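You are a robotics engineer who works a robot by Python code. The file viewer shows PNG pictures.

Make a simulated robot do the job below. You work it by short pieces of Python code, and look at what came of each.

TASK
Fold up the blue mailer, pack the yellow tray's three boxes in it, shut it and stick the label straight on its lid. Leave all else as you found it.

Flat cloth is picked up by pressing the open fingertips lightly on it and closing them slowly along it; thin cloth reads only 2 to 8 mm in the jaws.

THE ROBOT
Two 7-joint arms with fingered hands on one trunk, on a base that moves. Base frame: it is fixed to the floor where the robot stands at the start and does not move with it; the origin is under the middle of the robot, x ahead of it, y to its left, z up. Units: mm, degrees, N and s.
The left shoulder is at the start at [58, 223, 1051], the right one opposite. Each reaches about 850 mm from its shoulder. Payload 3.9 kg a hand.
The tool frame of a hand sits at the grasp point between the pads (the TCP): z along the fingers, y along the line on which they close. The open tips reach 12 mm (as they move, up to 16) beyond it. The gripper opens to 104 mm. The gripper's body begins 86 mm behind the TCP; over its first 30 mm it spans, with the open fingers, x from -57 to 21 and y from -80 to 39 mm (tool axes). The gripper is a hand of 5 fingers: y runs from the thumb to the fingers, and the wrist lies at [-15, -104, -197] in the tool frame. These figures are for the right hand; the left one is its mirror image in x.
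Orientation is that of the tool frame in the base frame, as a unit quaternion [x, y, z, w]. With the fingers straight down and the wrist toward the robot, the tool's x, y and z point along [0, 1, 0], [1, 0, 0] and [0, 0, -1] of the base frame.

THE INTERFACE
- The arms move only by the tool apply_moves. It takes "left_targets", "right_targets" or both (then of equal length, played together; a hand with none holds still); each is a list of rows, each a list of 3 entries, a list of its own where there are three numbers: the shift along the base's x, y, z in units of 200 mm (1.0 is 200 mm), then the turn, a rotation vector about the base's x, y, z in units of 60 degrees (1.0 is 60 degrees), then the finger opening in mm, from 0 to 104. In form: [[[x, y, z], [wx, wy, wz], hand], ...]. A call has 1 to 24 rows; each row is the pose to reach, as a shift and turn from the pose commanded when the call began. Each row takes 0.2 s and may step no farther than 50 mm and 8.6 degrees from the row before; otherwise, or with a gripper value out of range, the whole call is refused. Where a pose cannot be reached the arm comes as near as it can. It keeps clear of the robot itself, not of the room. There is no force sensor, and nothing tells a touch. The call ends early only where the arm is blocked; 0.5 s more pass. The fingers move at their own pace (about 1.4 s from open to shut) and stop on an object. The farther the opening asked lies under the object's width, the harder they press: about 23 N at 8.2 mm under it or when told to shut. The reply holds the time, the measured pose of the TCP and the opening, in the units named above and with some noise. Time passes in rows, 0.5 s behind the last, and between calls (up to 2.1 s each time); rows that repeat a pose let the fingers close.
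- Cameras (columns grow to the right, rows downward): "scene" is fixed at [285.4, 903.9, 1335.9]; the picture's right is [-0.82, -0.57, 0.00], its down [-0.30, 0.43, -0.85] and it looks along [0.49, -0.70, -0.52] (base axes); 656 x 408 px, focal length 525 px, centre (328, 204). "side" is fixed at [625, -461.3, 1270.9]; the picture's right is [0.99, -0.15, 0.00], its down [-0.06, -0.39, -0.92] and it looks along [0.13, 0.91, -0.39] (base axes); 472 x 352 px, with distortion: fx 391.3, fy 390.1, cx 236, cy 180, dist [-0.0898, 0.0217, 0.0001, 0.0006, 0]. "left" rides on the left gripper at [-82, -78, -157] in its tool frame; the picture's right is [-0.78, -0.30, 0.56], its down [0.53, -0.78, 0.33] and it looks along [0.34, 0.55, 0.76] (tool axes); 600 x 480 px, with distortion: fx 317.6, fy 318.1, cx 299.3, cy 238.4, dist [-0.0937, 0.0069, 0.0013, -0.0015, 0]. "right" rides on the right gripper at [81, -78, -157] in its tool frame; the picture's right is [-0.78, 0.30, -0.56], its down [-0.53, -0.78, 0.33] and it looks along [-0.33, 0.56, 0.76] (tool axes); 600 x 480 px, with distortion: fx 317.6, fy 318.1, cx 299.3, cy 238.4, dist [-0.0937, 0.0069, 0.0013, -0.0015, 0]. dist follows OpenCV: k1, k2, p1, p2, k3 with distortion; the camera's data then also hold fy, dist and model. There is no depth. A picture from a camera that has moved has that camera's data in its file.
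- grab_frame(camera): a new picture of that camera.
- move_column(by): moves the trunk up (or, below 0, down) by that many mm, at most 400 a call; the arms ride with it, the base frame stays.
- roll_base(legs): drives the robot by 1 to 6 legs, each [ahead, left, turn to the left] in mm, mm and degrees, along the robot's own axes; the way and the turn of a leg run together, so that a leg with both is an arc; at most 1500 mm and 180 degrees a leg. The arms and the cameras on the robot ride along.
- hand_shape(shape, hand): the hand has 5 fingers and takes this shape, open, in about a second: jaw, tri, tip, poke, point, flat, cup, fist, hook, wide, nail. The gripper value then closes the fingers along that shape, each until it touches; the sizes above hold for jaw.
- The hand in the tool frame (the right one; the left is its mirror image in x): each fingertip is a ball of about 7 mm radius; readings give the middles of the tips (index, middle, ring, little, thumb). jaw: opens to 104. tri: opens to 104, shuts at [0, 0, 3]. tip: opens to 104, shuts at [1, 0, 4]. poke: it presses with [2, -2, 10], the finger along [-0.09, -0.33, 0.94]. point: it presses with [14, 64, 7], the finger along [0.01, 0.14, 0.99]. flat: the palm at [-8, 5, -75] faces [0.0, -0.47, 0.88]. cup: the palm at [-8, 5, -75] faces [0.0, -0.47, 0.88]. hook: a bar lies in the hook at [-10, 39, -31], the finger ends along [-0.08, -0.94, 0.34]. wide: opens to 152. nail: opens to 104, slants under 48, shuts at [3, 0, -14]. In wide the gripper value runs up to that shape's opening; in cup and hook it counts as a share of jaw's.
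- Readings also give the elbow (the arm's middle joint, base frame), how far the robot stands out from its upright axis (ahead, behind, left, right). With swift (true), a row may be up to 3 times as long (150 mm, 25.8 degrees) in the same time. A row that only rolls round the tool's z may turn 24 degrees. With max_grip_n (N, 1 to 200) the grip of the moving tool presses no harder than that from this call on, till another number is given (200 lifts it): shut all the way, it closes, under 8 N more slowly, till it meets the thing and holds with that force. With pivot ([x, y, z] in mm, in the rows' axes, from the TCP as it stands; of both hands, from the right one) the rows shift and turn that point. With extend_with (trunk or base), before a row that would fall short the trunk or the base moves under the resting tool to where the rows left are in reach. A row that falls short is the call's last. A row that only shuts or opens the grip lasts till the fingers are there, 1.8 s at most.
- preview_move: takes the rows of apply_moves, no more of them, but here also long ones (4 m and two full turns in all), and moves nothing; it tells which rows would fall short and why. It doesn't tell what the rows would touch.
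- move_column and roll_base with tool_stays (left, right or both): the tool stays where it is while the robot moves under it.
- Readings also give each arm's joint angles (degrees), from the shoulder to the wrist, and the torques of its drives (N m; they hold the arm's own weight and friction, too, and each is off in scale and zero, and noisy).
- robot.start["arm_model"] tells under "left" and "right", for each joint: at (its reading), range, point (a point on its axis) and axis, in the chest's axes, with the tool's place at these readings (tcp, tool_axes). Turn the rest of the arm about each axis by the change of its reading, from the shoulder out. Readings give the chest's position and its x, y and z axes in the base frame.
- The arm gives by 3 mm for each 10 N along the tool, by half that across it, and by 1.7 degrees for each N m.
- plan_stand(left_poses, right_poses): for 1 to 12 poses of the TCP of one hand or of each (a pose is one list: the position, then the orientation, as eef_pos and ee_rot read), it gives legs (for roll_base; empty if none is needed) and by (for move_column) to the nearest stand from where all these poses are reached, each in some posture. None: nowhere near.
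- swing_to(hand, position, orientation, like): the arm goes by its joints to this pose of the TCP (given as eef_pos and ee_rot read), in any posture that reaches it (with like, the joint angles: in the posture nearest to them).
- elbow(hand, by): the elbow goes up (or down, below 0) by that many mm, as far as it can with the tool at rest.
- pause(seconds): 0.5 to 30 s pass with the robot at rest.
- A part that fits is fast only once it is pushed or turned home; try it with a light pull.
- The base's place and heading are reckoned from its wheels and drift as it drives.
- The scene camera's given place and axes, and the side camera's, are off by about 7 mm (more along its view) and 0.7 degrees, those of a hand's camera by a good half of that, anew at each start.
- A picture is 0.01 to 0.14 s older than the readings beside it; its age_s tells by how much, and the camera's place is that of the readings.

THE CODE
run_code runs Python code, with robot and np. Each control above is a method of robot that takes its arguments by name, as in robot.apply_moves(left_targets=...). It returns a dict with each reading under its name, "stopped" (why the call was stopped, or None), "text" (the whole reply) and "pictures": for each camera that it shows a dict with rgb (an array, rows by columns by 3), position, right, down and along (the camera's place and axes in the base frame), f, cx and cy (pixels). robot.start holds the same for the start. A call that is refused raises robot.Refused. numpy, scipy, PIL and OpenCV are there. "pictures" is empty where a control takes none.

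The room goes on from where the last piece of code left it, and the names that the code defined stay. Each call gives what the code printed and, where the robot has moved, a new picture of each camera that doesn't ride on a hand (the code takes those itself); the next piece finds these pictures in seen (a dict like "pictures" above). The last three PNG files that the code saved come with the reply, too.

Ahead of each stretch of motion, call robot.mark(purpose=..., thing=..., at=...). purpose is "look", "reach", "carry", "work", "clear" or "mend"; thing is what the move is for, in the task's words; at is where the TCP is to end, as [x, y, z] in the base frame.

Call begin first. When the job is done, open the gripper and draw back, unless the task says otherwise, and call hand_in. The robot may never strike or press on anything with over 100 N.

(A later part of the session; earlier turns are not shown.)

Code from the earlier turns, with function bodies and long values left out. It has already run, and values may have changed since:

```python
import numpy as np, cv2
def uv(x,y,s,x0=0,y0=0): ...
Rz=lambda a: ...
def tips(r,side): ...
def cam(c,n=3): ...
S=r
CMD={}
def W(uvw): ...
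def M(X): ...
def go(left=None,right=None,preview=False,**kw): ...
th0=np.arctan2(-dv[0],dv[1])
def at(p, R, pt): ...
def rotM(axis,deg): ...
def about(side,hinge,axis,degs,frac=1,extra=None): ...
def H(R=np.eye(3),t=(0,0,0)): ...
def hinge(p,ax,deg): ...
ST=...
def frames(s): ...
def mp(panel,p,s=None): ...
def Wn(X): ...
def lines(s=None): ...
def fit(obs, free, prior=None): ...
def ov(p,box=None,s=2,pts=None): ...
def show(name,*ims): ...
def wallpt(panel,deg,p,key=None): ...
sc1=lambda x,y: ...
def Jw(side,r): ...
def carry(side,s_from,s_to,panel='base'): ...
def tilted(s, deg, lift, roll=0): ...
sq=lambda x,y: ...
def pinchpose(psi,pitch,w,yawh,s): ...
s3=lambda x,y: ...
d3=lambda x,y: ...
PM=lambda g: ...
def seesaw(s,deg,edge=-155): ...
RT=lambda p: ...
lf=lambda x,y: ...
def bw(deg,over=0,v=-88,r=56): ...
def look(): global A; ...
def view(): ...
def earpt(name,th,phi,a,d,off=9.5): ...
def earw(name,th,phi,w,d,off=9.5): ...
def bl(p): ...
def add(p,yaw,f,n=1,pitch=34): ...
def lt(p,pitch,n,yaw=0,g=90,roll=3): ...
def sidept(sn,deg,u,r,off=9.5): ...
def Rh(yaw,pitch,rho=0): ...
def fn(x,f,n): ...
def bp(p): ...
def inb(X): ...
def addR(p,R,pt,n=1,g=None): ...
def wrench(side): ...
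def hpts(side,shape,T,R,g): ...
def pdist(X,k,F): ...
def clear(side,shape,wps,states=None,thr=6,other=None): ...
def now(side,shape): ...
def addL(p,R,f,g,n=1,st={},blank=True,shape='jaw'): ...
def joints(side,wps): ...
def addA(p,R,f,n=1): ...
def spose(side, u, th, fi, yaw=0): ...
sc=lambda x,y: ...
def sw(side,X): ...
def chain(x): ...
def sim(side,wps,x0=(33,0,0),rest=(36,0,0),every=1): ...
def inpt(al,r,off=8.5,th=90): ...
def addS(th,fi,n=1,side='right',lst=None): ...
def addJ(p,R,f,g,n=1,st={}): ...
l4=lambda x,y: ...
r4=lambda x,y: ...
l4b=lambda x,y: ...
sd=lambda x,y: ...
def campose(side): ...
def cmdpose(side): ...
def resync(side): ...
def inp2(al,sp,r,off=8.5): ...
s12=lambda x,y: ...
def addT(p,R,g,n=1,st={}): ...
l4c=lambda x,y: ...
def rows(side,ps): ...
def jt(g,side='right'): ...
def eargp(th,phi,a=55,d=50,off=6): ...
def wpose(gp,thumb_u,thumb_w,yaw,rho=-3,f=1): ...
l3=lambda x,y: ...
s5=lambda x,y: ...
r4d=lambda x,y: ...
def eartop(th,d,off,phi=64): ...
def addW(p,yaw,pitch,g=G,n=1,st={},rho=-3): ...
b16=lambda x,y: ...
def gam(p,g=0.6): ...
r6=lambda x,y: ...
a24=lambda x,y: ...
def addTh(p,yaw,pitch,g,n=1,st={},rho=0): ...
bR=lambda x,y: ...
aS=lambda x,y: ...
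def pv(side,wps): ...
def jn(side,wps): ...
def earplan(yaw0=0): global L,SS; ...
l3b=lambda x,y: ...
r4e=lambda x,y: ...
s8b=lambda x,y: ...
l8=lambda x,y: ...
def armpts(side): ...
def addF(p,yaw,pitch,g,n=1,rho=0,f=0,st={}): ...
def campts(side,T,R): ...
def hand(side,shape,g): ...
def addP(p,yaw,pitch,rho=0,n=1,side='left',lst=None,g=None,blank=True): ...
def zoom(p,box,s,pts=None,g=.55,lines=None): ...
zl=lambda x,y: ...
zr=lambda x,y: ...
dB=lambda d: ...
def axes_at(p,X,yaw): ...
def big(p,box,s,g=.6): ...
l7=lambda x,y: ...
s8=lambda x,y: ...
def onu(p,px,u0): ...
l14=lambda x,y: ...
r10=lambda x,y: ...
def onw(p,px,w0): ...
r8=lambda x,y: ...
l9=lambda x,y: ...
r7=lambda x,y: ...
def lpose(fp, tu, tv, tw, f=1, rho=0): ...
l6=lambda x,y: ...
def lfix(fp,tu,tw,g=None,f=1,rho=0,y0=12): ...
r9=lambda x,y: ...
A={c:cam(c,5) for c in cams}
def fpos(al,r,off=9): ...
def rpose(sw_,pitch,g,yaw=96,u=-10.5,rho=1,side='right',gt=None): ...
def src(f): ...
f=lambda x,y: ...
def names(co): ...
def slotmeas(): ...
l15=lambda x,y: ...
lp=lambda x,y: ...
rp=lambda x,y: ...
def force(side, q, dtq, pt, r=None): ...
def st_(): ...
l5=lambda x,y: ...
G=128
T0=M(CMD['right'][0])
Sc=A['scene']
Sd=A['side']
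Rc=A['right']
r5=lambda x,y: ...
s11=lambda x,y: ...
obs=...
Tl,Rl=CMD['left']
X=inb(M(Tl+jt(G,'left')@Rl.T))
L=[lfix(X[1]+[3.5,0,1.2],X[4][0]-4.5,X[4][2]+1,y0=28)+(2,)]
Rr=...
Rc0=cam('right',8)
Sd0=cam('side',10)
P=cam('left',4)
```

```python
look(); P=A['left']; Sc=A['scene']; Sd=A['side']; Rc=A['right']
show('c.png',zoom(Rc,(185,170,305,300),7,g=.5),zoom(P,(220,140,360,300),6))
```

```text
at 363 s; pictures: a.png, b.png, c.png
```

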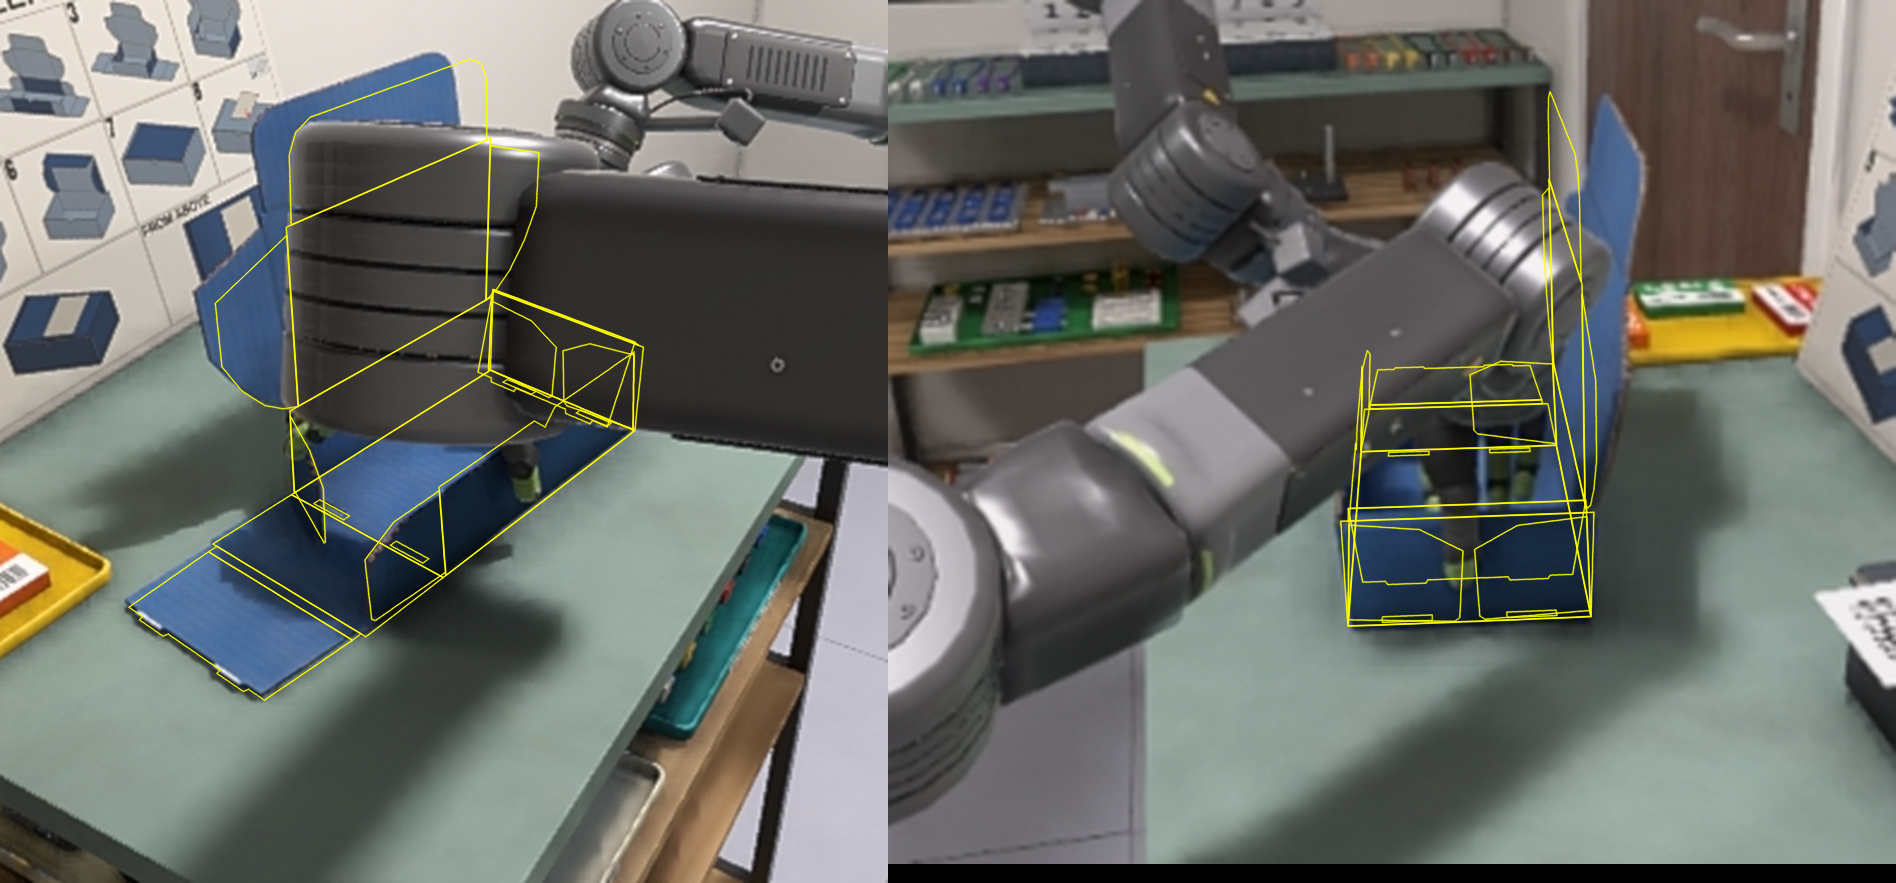

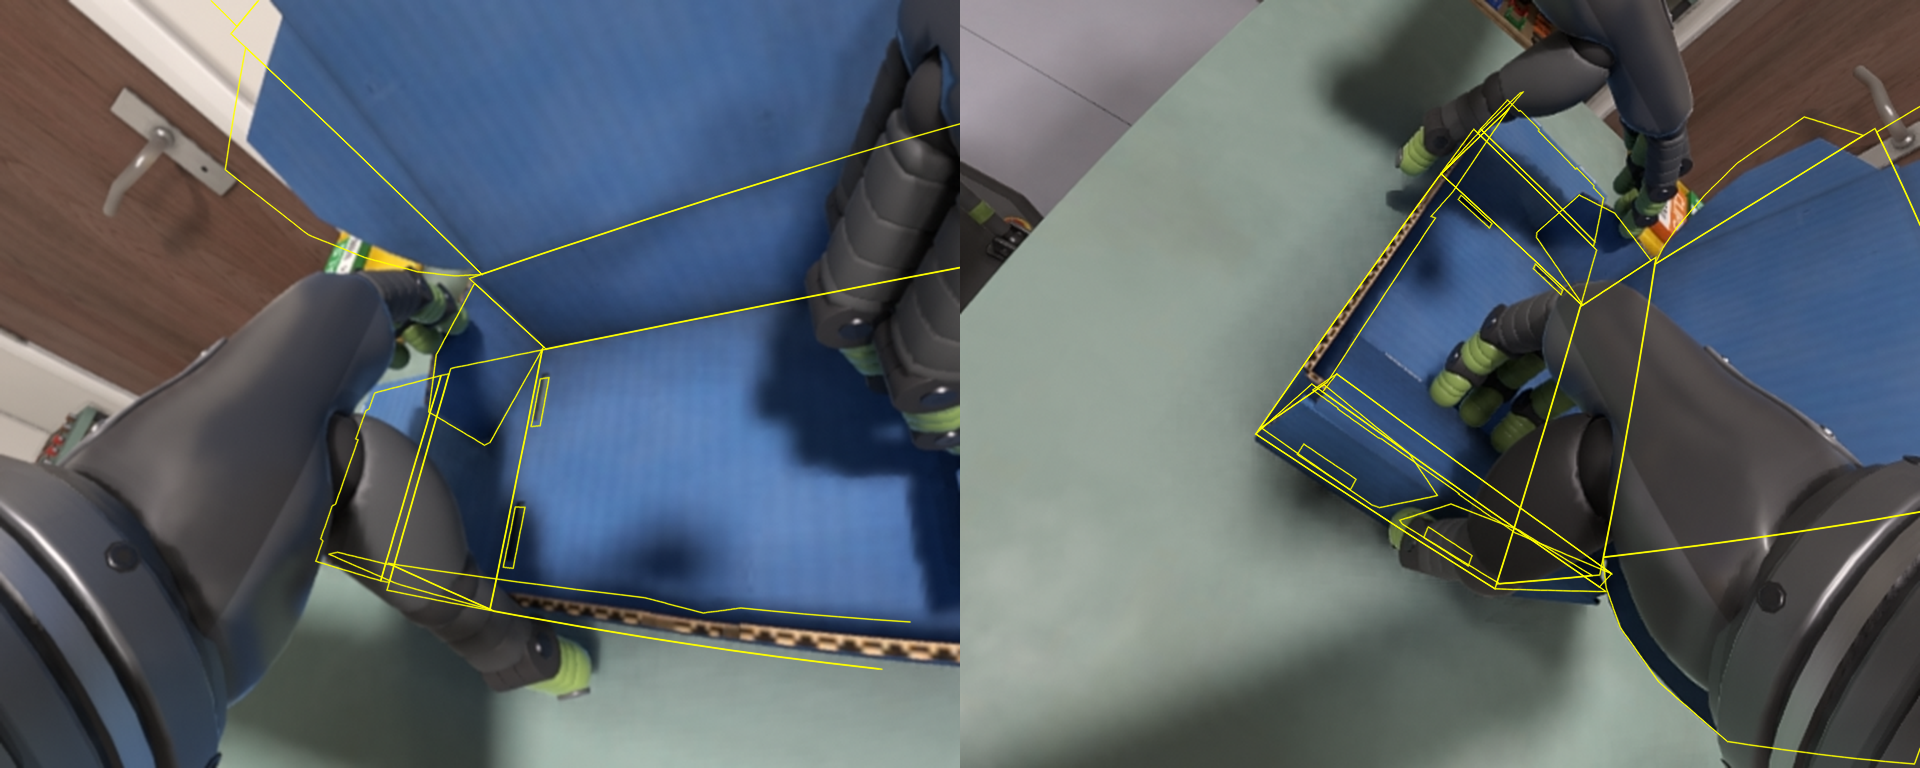

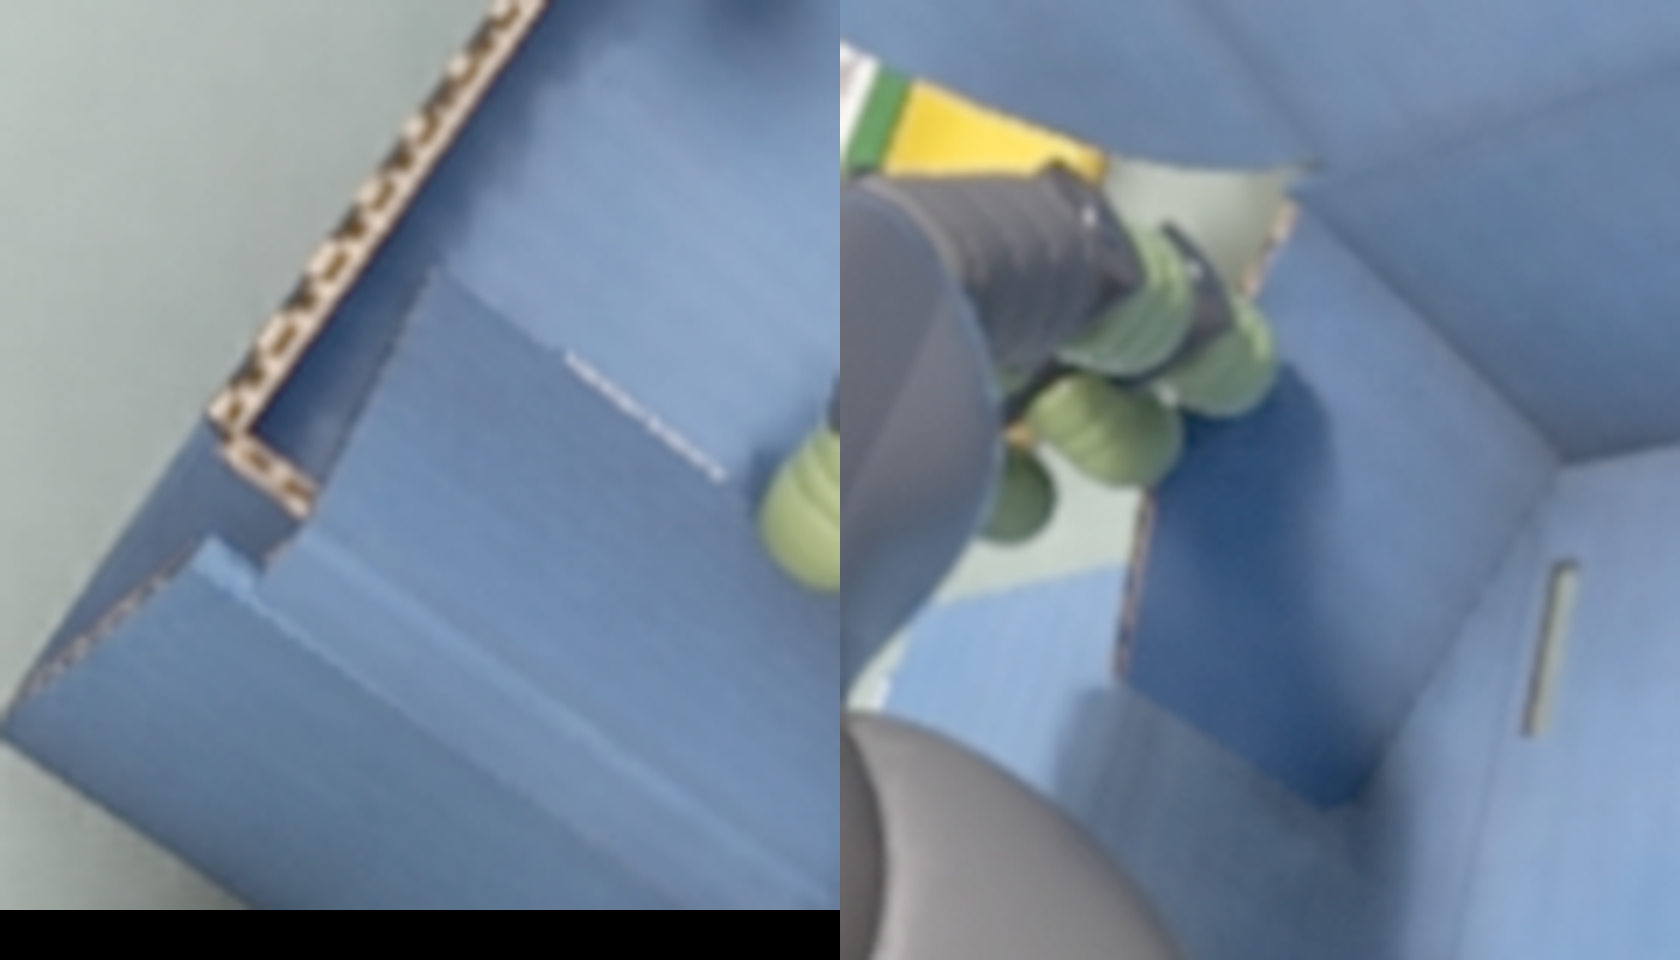

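```python
U=-8; Rr=[]
def addS2(th,fi,n=1,yaw=1): 
    T,R,g=spose('right',U,th,fi,yaw); Rr.append((T,R,g,n)); print(round(g,1),sw('right',T+jt(g)@(Rz(th0).T@R).T)[[0,1,2,4]].round(1).tolist())
addS2((-15,48),(51,54),1); Rr.append((None,None,None,2)); addS2((-7,46),(47.5,52),2); addS2((-5,42),(42,45),1)
robot.mark(purpose='mend',thing='blue mailer: stand the right outer wall up again',at=W(Rr[-1][0]).tolist())
r=go(right=Rr); print(sw('right',M(tips(S,'right'))).round(1).tolist(),inb(M(tips(S,'left'))).round(1).tolist())
look(); Rc=A['right']
show('c.png',zoom(Rc,(185,170,305,300),7,g=.5))
```

```text
51.3 [[50.8, 55.5], [51.2, 55.0], [52.0, 59.1], [-15.0, 49.0]]
39.8 [[47.4, 53.4], [47.7, 53.0], [48.4, 57.1], [-7.0, 47.0]]
32.1 [[41.9, 46.3], [42.2, 46.0], [43.1, 50.1], [-5.0, 43.0]]
left tcp [32.04 51.44 47.91] err [ 1.07 -0.31  0.85] 0.8deg g 127.9 q [  91.   16. -112.  102.   38.  -87.  117.] tq [15.48, -0.91, 5.49, 0.11, 0.05, 0.25, -0.24]
   tips [[98.4, 68.9, 67.5], [93.9, 84.3, 64.6], [89.0, 100.0, 69.2], [74.9, 112.6, 87.7], [-34.9, 27.9, 38.1]]
right tcp [  17.03 -112.48   48.11] err [0.34 1.25 1.23] 0.6deg g 33.6 q [ 54.  35. -49.  86.  88. -72. -48.] tq [13.47, 4.54, 4.8, 3.87, 0.16, 0.29, 0.04]
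   tips [[15.9, -87.3, 47.7], [32.6, -87.4, 46.1], [47.7, -95.8, 49.8], [61.5, -96.2, 62.7], [14.5, -134.4, 42.0]]
  >> right joints allow a turn about the tool's z of: [200.0, -130.0]
[[44.7, 48.7], [47.4, 47.1], [41.6, 50.8], [43.5, 63.7], [-2.1, 43.0]] [[41.5, 105.4, 67.5], [34.5, 119.9, 64.6], [27.0, 134.5, 69.2], [11.0, 144.6, 87.7], [-83.1, 42.7, 38.1]]
at 365 s; pictures: scene, side, a.png, b.png, c.png
```

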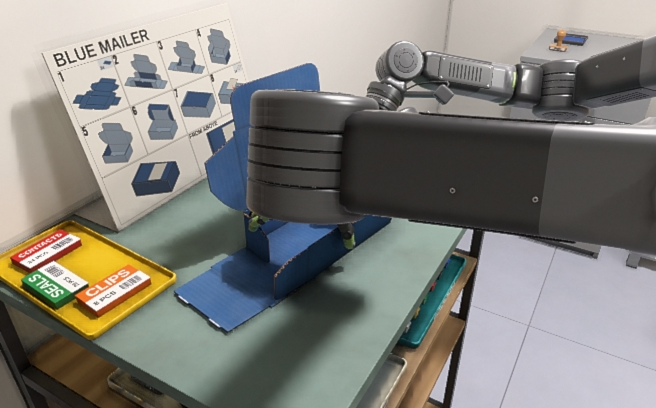

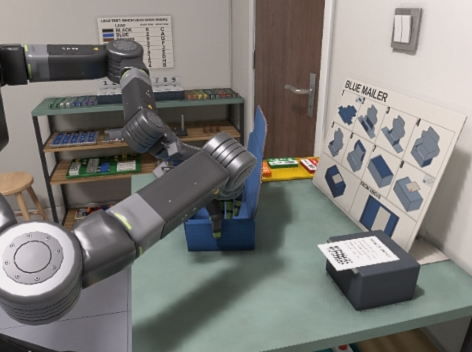

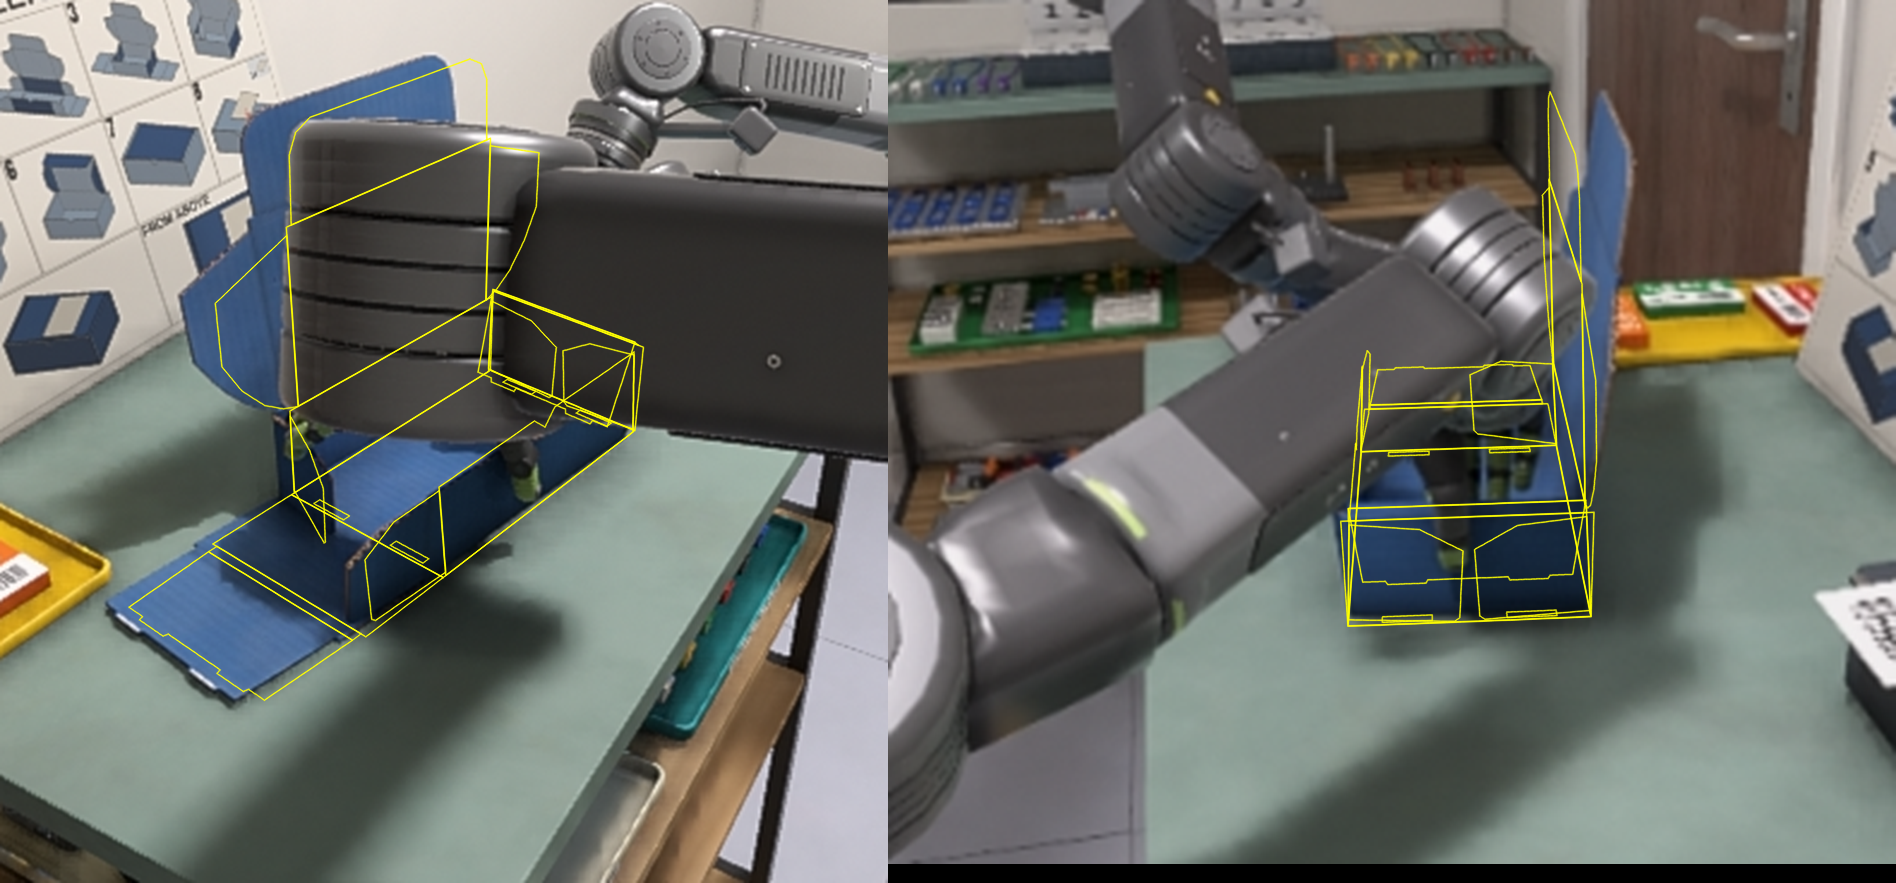

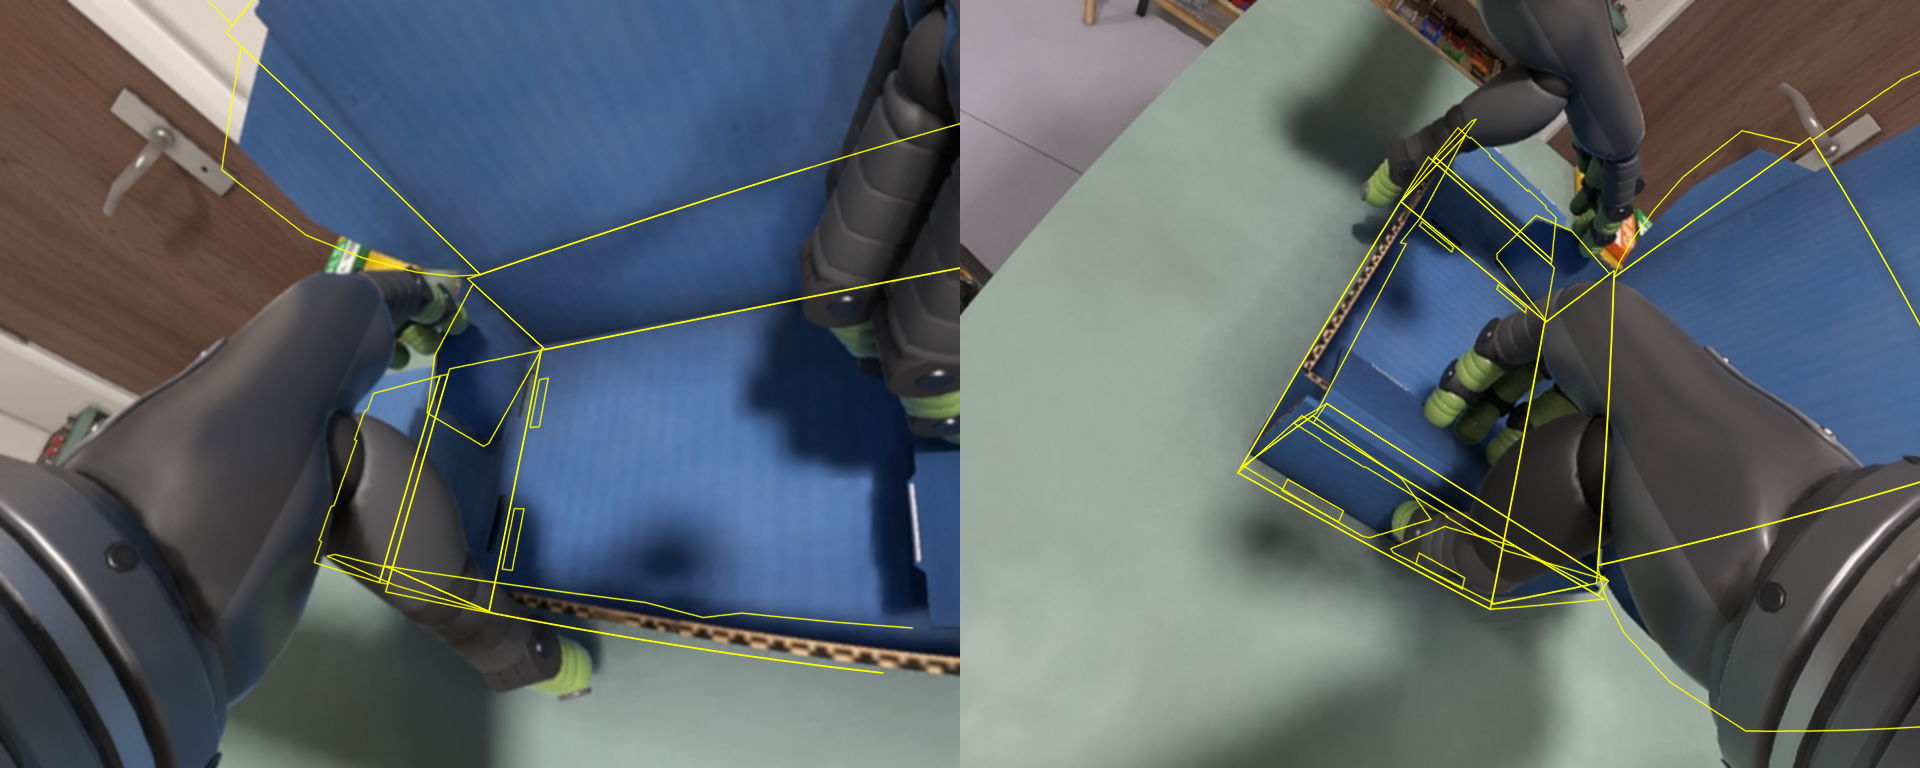

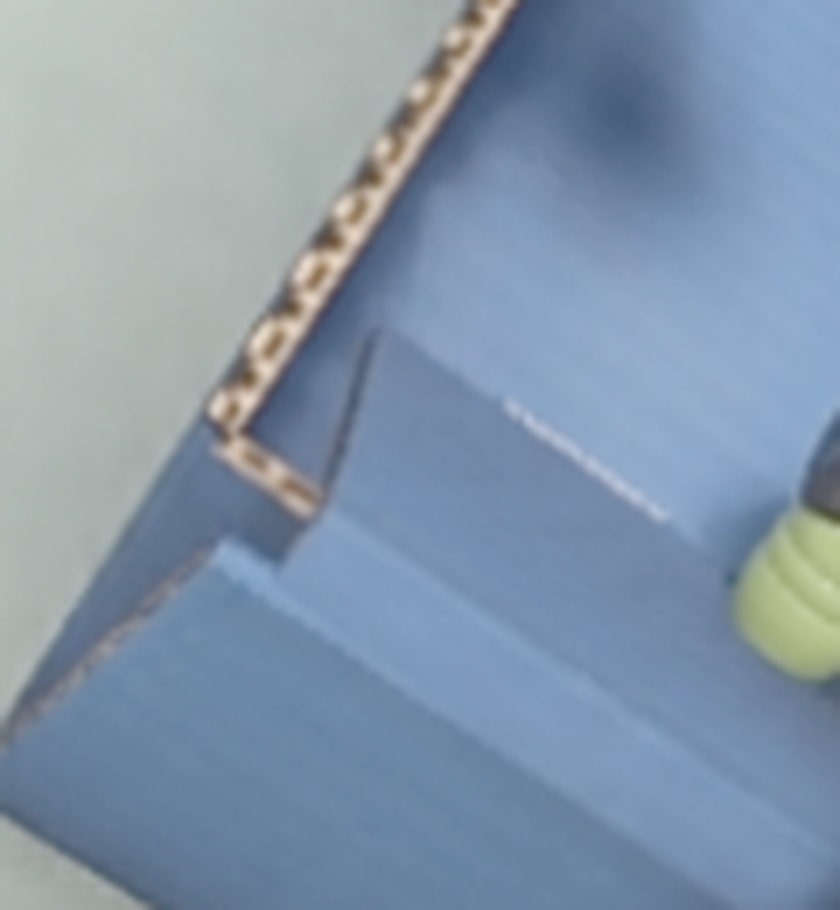

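```python
P=cam('left',6); Sc=A['scene']; Sd=A['side']; Rc=A['right']; r7=lambda x,y:np.array(uv(x,y,7,185,170))
obs=[(P,b16(533,343),'base',(67,106)),(P,b16(466,269),'back',(135.5,97)),(P,b16(238,145),'dustL',(236,155.3)),(P,b16(502,495),'base',(-21,102)),(P,b16(491,551),'base',(-49,102)),
(Rc,bR(1247,458),'outR',(-68,-107,-2)),(Rc,r7(215,552),'outR',(-68,-175,-2)),(Rc,r7(218,420),'front',(-134,-104.5,-1)),(P,b16(690,627),'front',(-124,0,-1)),
(Sc,a24(106,607),'inL',(60,248)),(Sc,a24(238,702),'inL',(-60,248)),(P,b16(425,408),'earLB',(116.5,166.7,-1))]
fit(obs,['u','v','yaw','front','back','outR','lid','earLB']); yB=ST['yaw']
print(sw('right',M(tips(S,'right'))).round(1).tolist(),inb(M(tips(S,'right')))[:,0],inb(M(tips(S,'left'))).round(1).tolist())
print('flap corner',mp('inL',(60,248)),[eartop(ST['back'],d,0,ST['earLB']).round(1) for d in (20,30,38)])
show('c.png',ov(P,(200,130,400,460),s=3),zoom(P,(220,140,360,300),6),zoom(Sc,(140,250,230,330),6))
```

```text
{'u': 44.1, 'v': -20.1, 'yaw': -11.5, 'front': 87.2, 'back': 94.3, 'outR': 85.7, 'lid': -10.7, 'earLB': 70.5} res [[0.8, 0.3], [3.3, 1.0], [0.2, 0.2], [1.9, 0.1], [0.2, 1.5], [-0.1, -2.7], [1.3, 0.8], [0.9, 2.3], [-20.4, 1.4], [1.0, -1.0], [-0.7, -0.4], [0.2, -0.5]]
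[[35.6, 48.7], [38.8, 47.1], [33.5, 50.8], [35.9, 63.7], [-10.9, 43.0]] [-14.35   2.11  18.6   32.19  -6.26] [[35.4, 98.0, 67.5], [28.0, 112.3, 64.6], [20.0, 126.7, 69.2], [3.7, 136.2, 87.7], [-87.1, 31.4, 38.1]]
flap corner [152.29 210.96   0.  ] [array([ 44.9, 112.1,  60.9]), array([ 35.5, 115.5,  59.7]), array([ 28. , 118.2,  58.7])]
at 365 s; pictures: c.png
```

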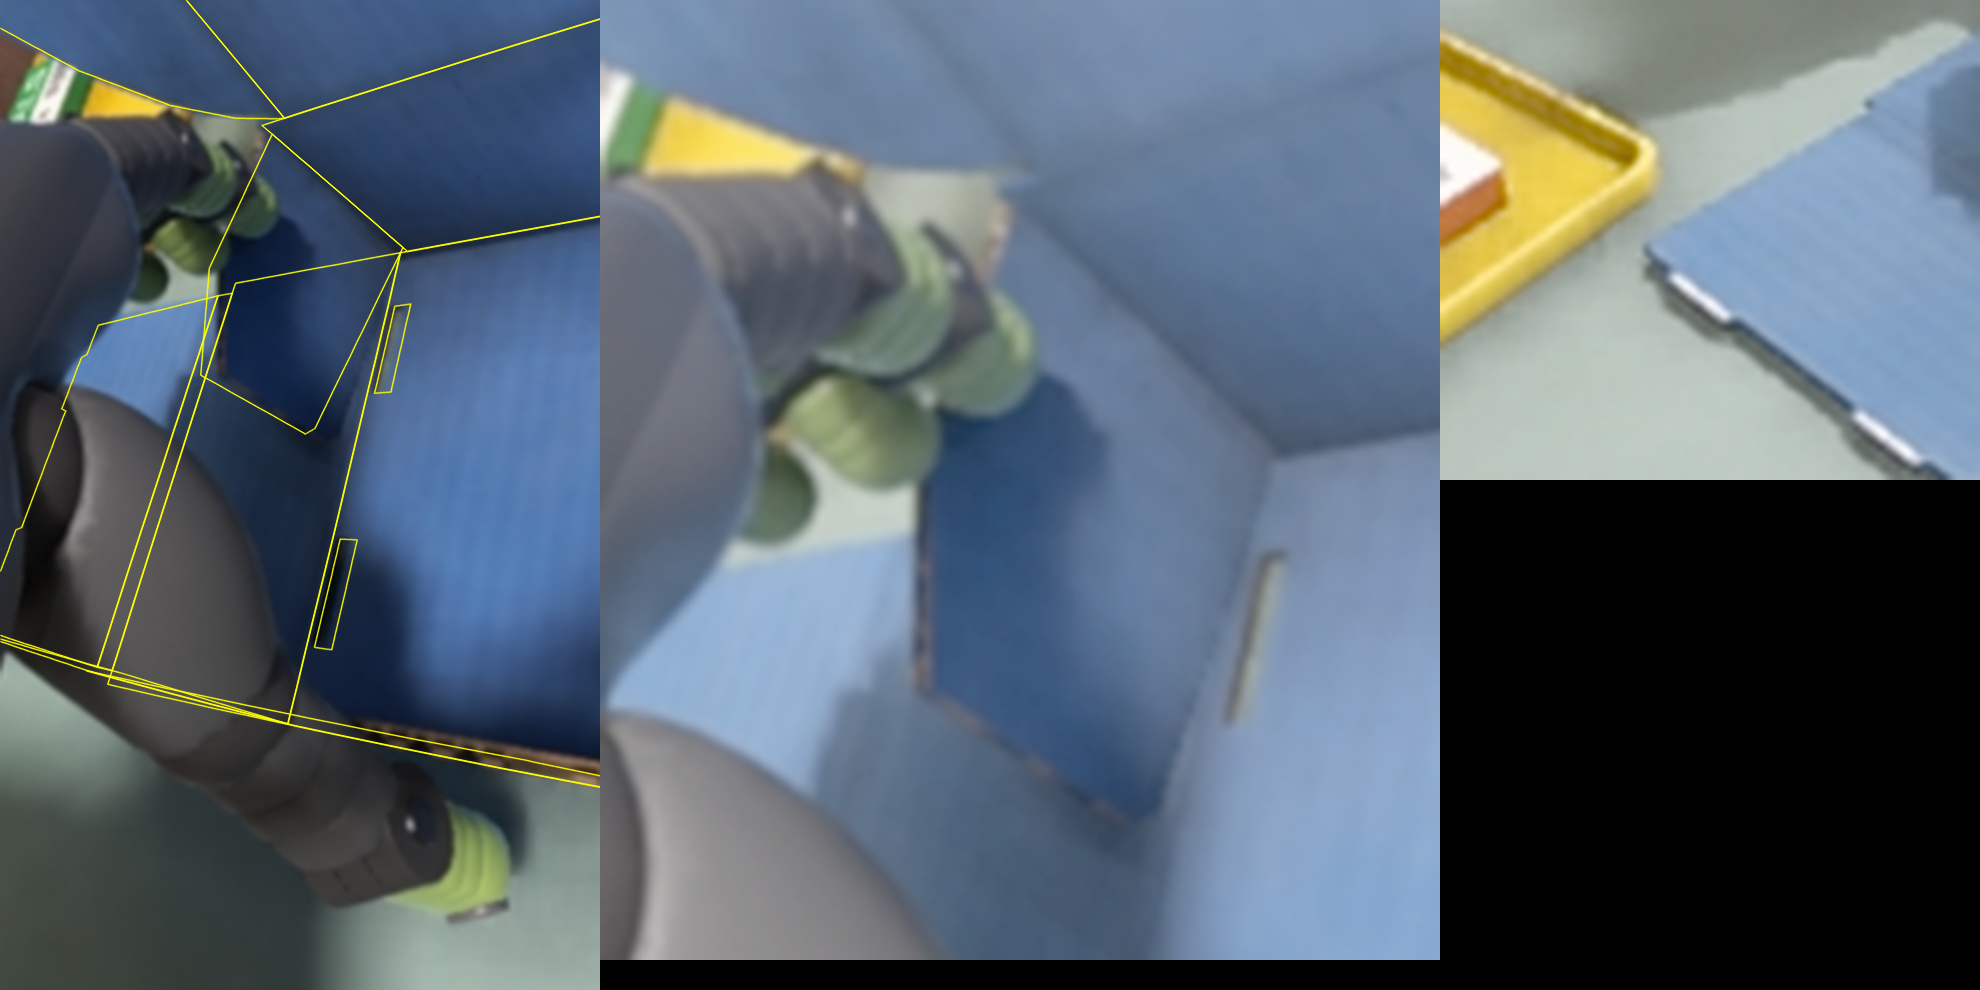

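```python
tq_l0=np.array(S['left_joint torques']); Tl=M(CMD['left'][0])
L=[(Tl+dB([-2,0,-9]),None,None,2)]
U=-6.3; Rr=[(None,None,None,2)]
addS2((-8,43),(40,48),1,yaw=2); addS2((-5.5,42),(40,45),2,yaw=2)
robot.mark(purpose='mend',thing='blue mailer: stand the right outer wall up again',at=W(Rr[-1][0]).tolist())
r=go(left=L,right=Rr); print(sw('right',M(tips(S,'right'))).round(1).tolist(),inb(M(tips(S,'left'))).round(1).tolist())
print('left F',force('left',S['left_joint angles'],np.array(S['left_joint torques'])-tq_l0,[11,70,0])[0])
look(); Rc=A['right']; P=A['left']
show('c.png',zoom(Rc,(185,170,305,300),7,g=.5),zoom(P,(220,140,360,300),6))
```

```text
33.3 [[39.7, 49.3], [40.4, 49.0], [41.4, 53.1], [-8.0, 44.0]]
30.6 [[39.8, 46.3], [40.4, 46.0], [41.6, 50.1], [-5.5, 43.0]]
left tcp [29.74 52.74 36.91] err [ 0.73  0.59 -1.15] 0.3deg g 127.5 q [  90.   17. -112.  102.   37.  -86.  117.] tq [17.61, -0.3, 6.88, -0.06, -0.67, -0.11, -0.18]
   tips [[96.3, 70.0, 55.8], [89.9, 85.4, 53.3], [87.1, 101.2, 57.5], [73.2, 113.8, 76.1], [-37.4, 29.4, 27.8]]
right tcp [  20.99 -107.2    51.01] err [ 1.64 -0.69  4.12] 0.3deg g 35.3 q [ 54.  34. -49.  86.  87. -71. -46.] tq [12.49, 2.87, 4.03, 4.09, 0.28, 0.49, 0.08]
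   tips [[18.8, -83.4, 50.2], [36.3, -84.0, 50.8], [52.4, -92.4, 53.0], [66.4, -92.8, 65.3], [17.9, -132.6, 45.7]]
  >> left joints allow a turn about the tool's z of: [80.0, -90.0]
  >> right joints allow a turn about the tool's z of: [200.0, -130.0]
[[39.9, 51.2], [42.9, 51.8], [37.9, 54.0], [40.2, 66.3], [-8.5, 46.7]] [[33.2, 98.7, 55.8], [23.9, 112.6, 53.3], [17.9, 127.4, 57.5], [1.8, 137.1, 76.1], [-89.8, 32.3, 27.8]]
left F [-0.1 -0.4 -3.9]
at 367 s; pictures: scene, side, a.png, b.png, c.png
```

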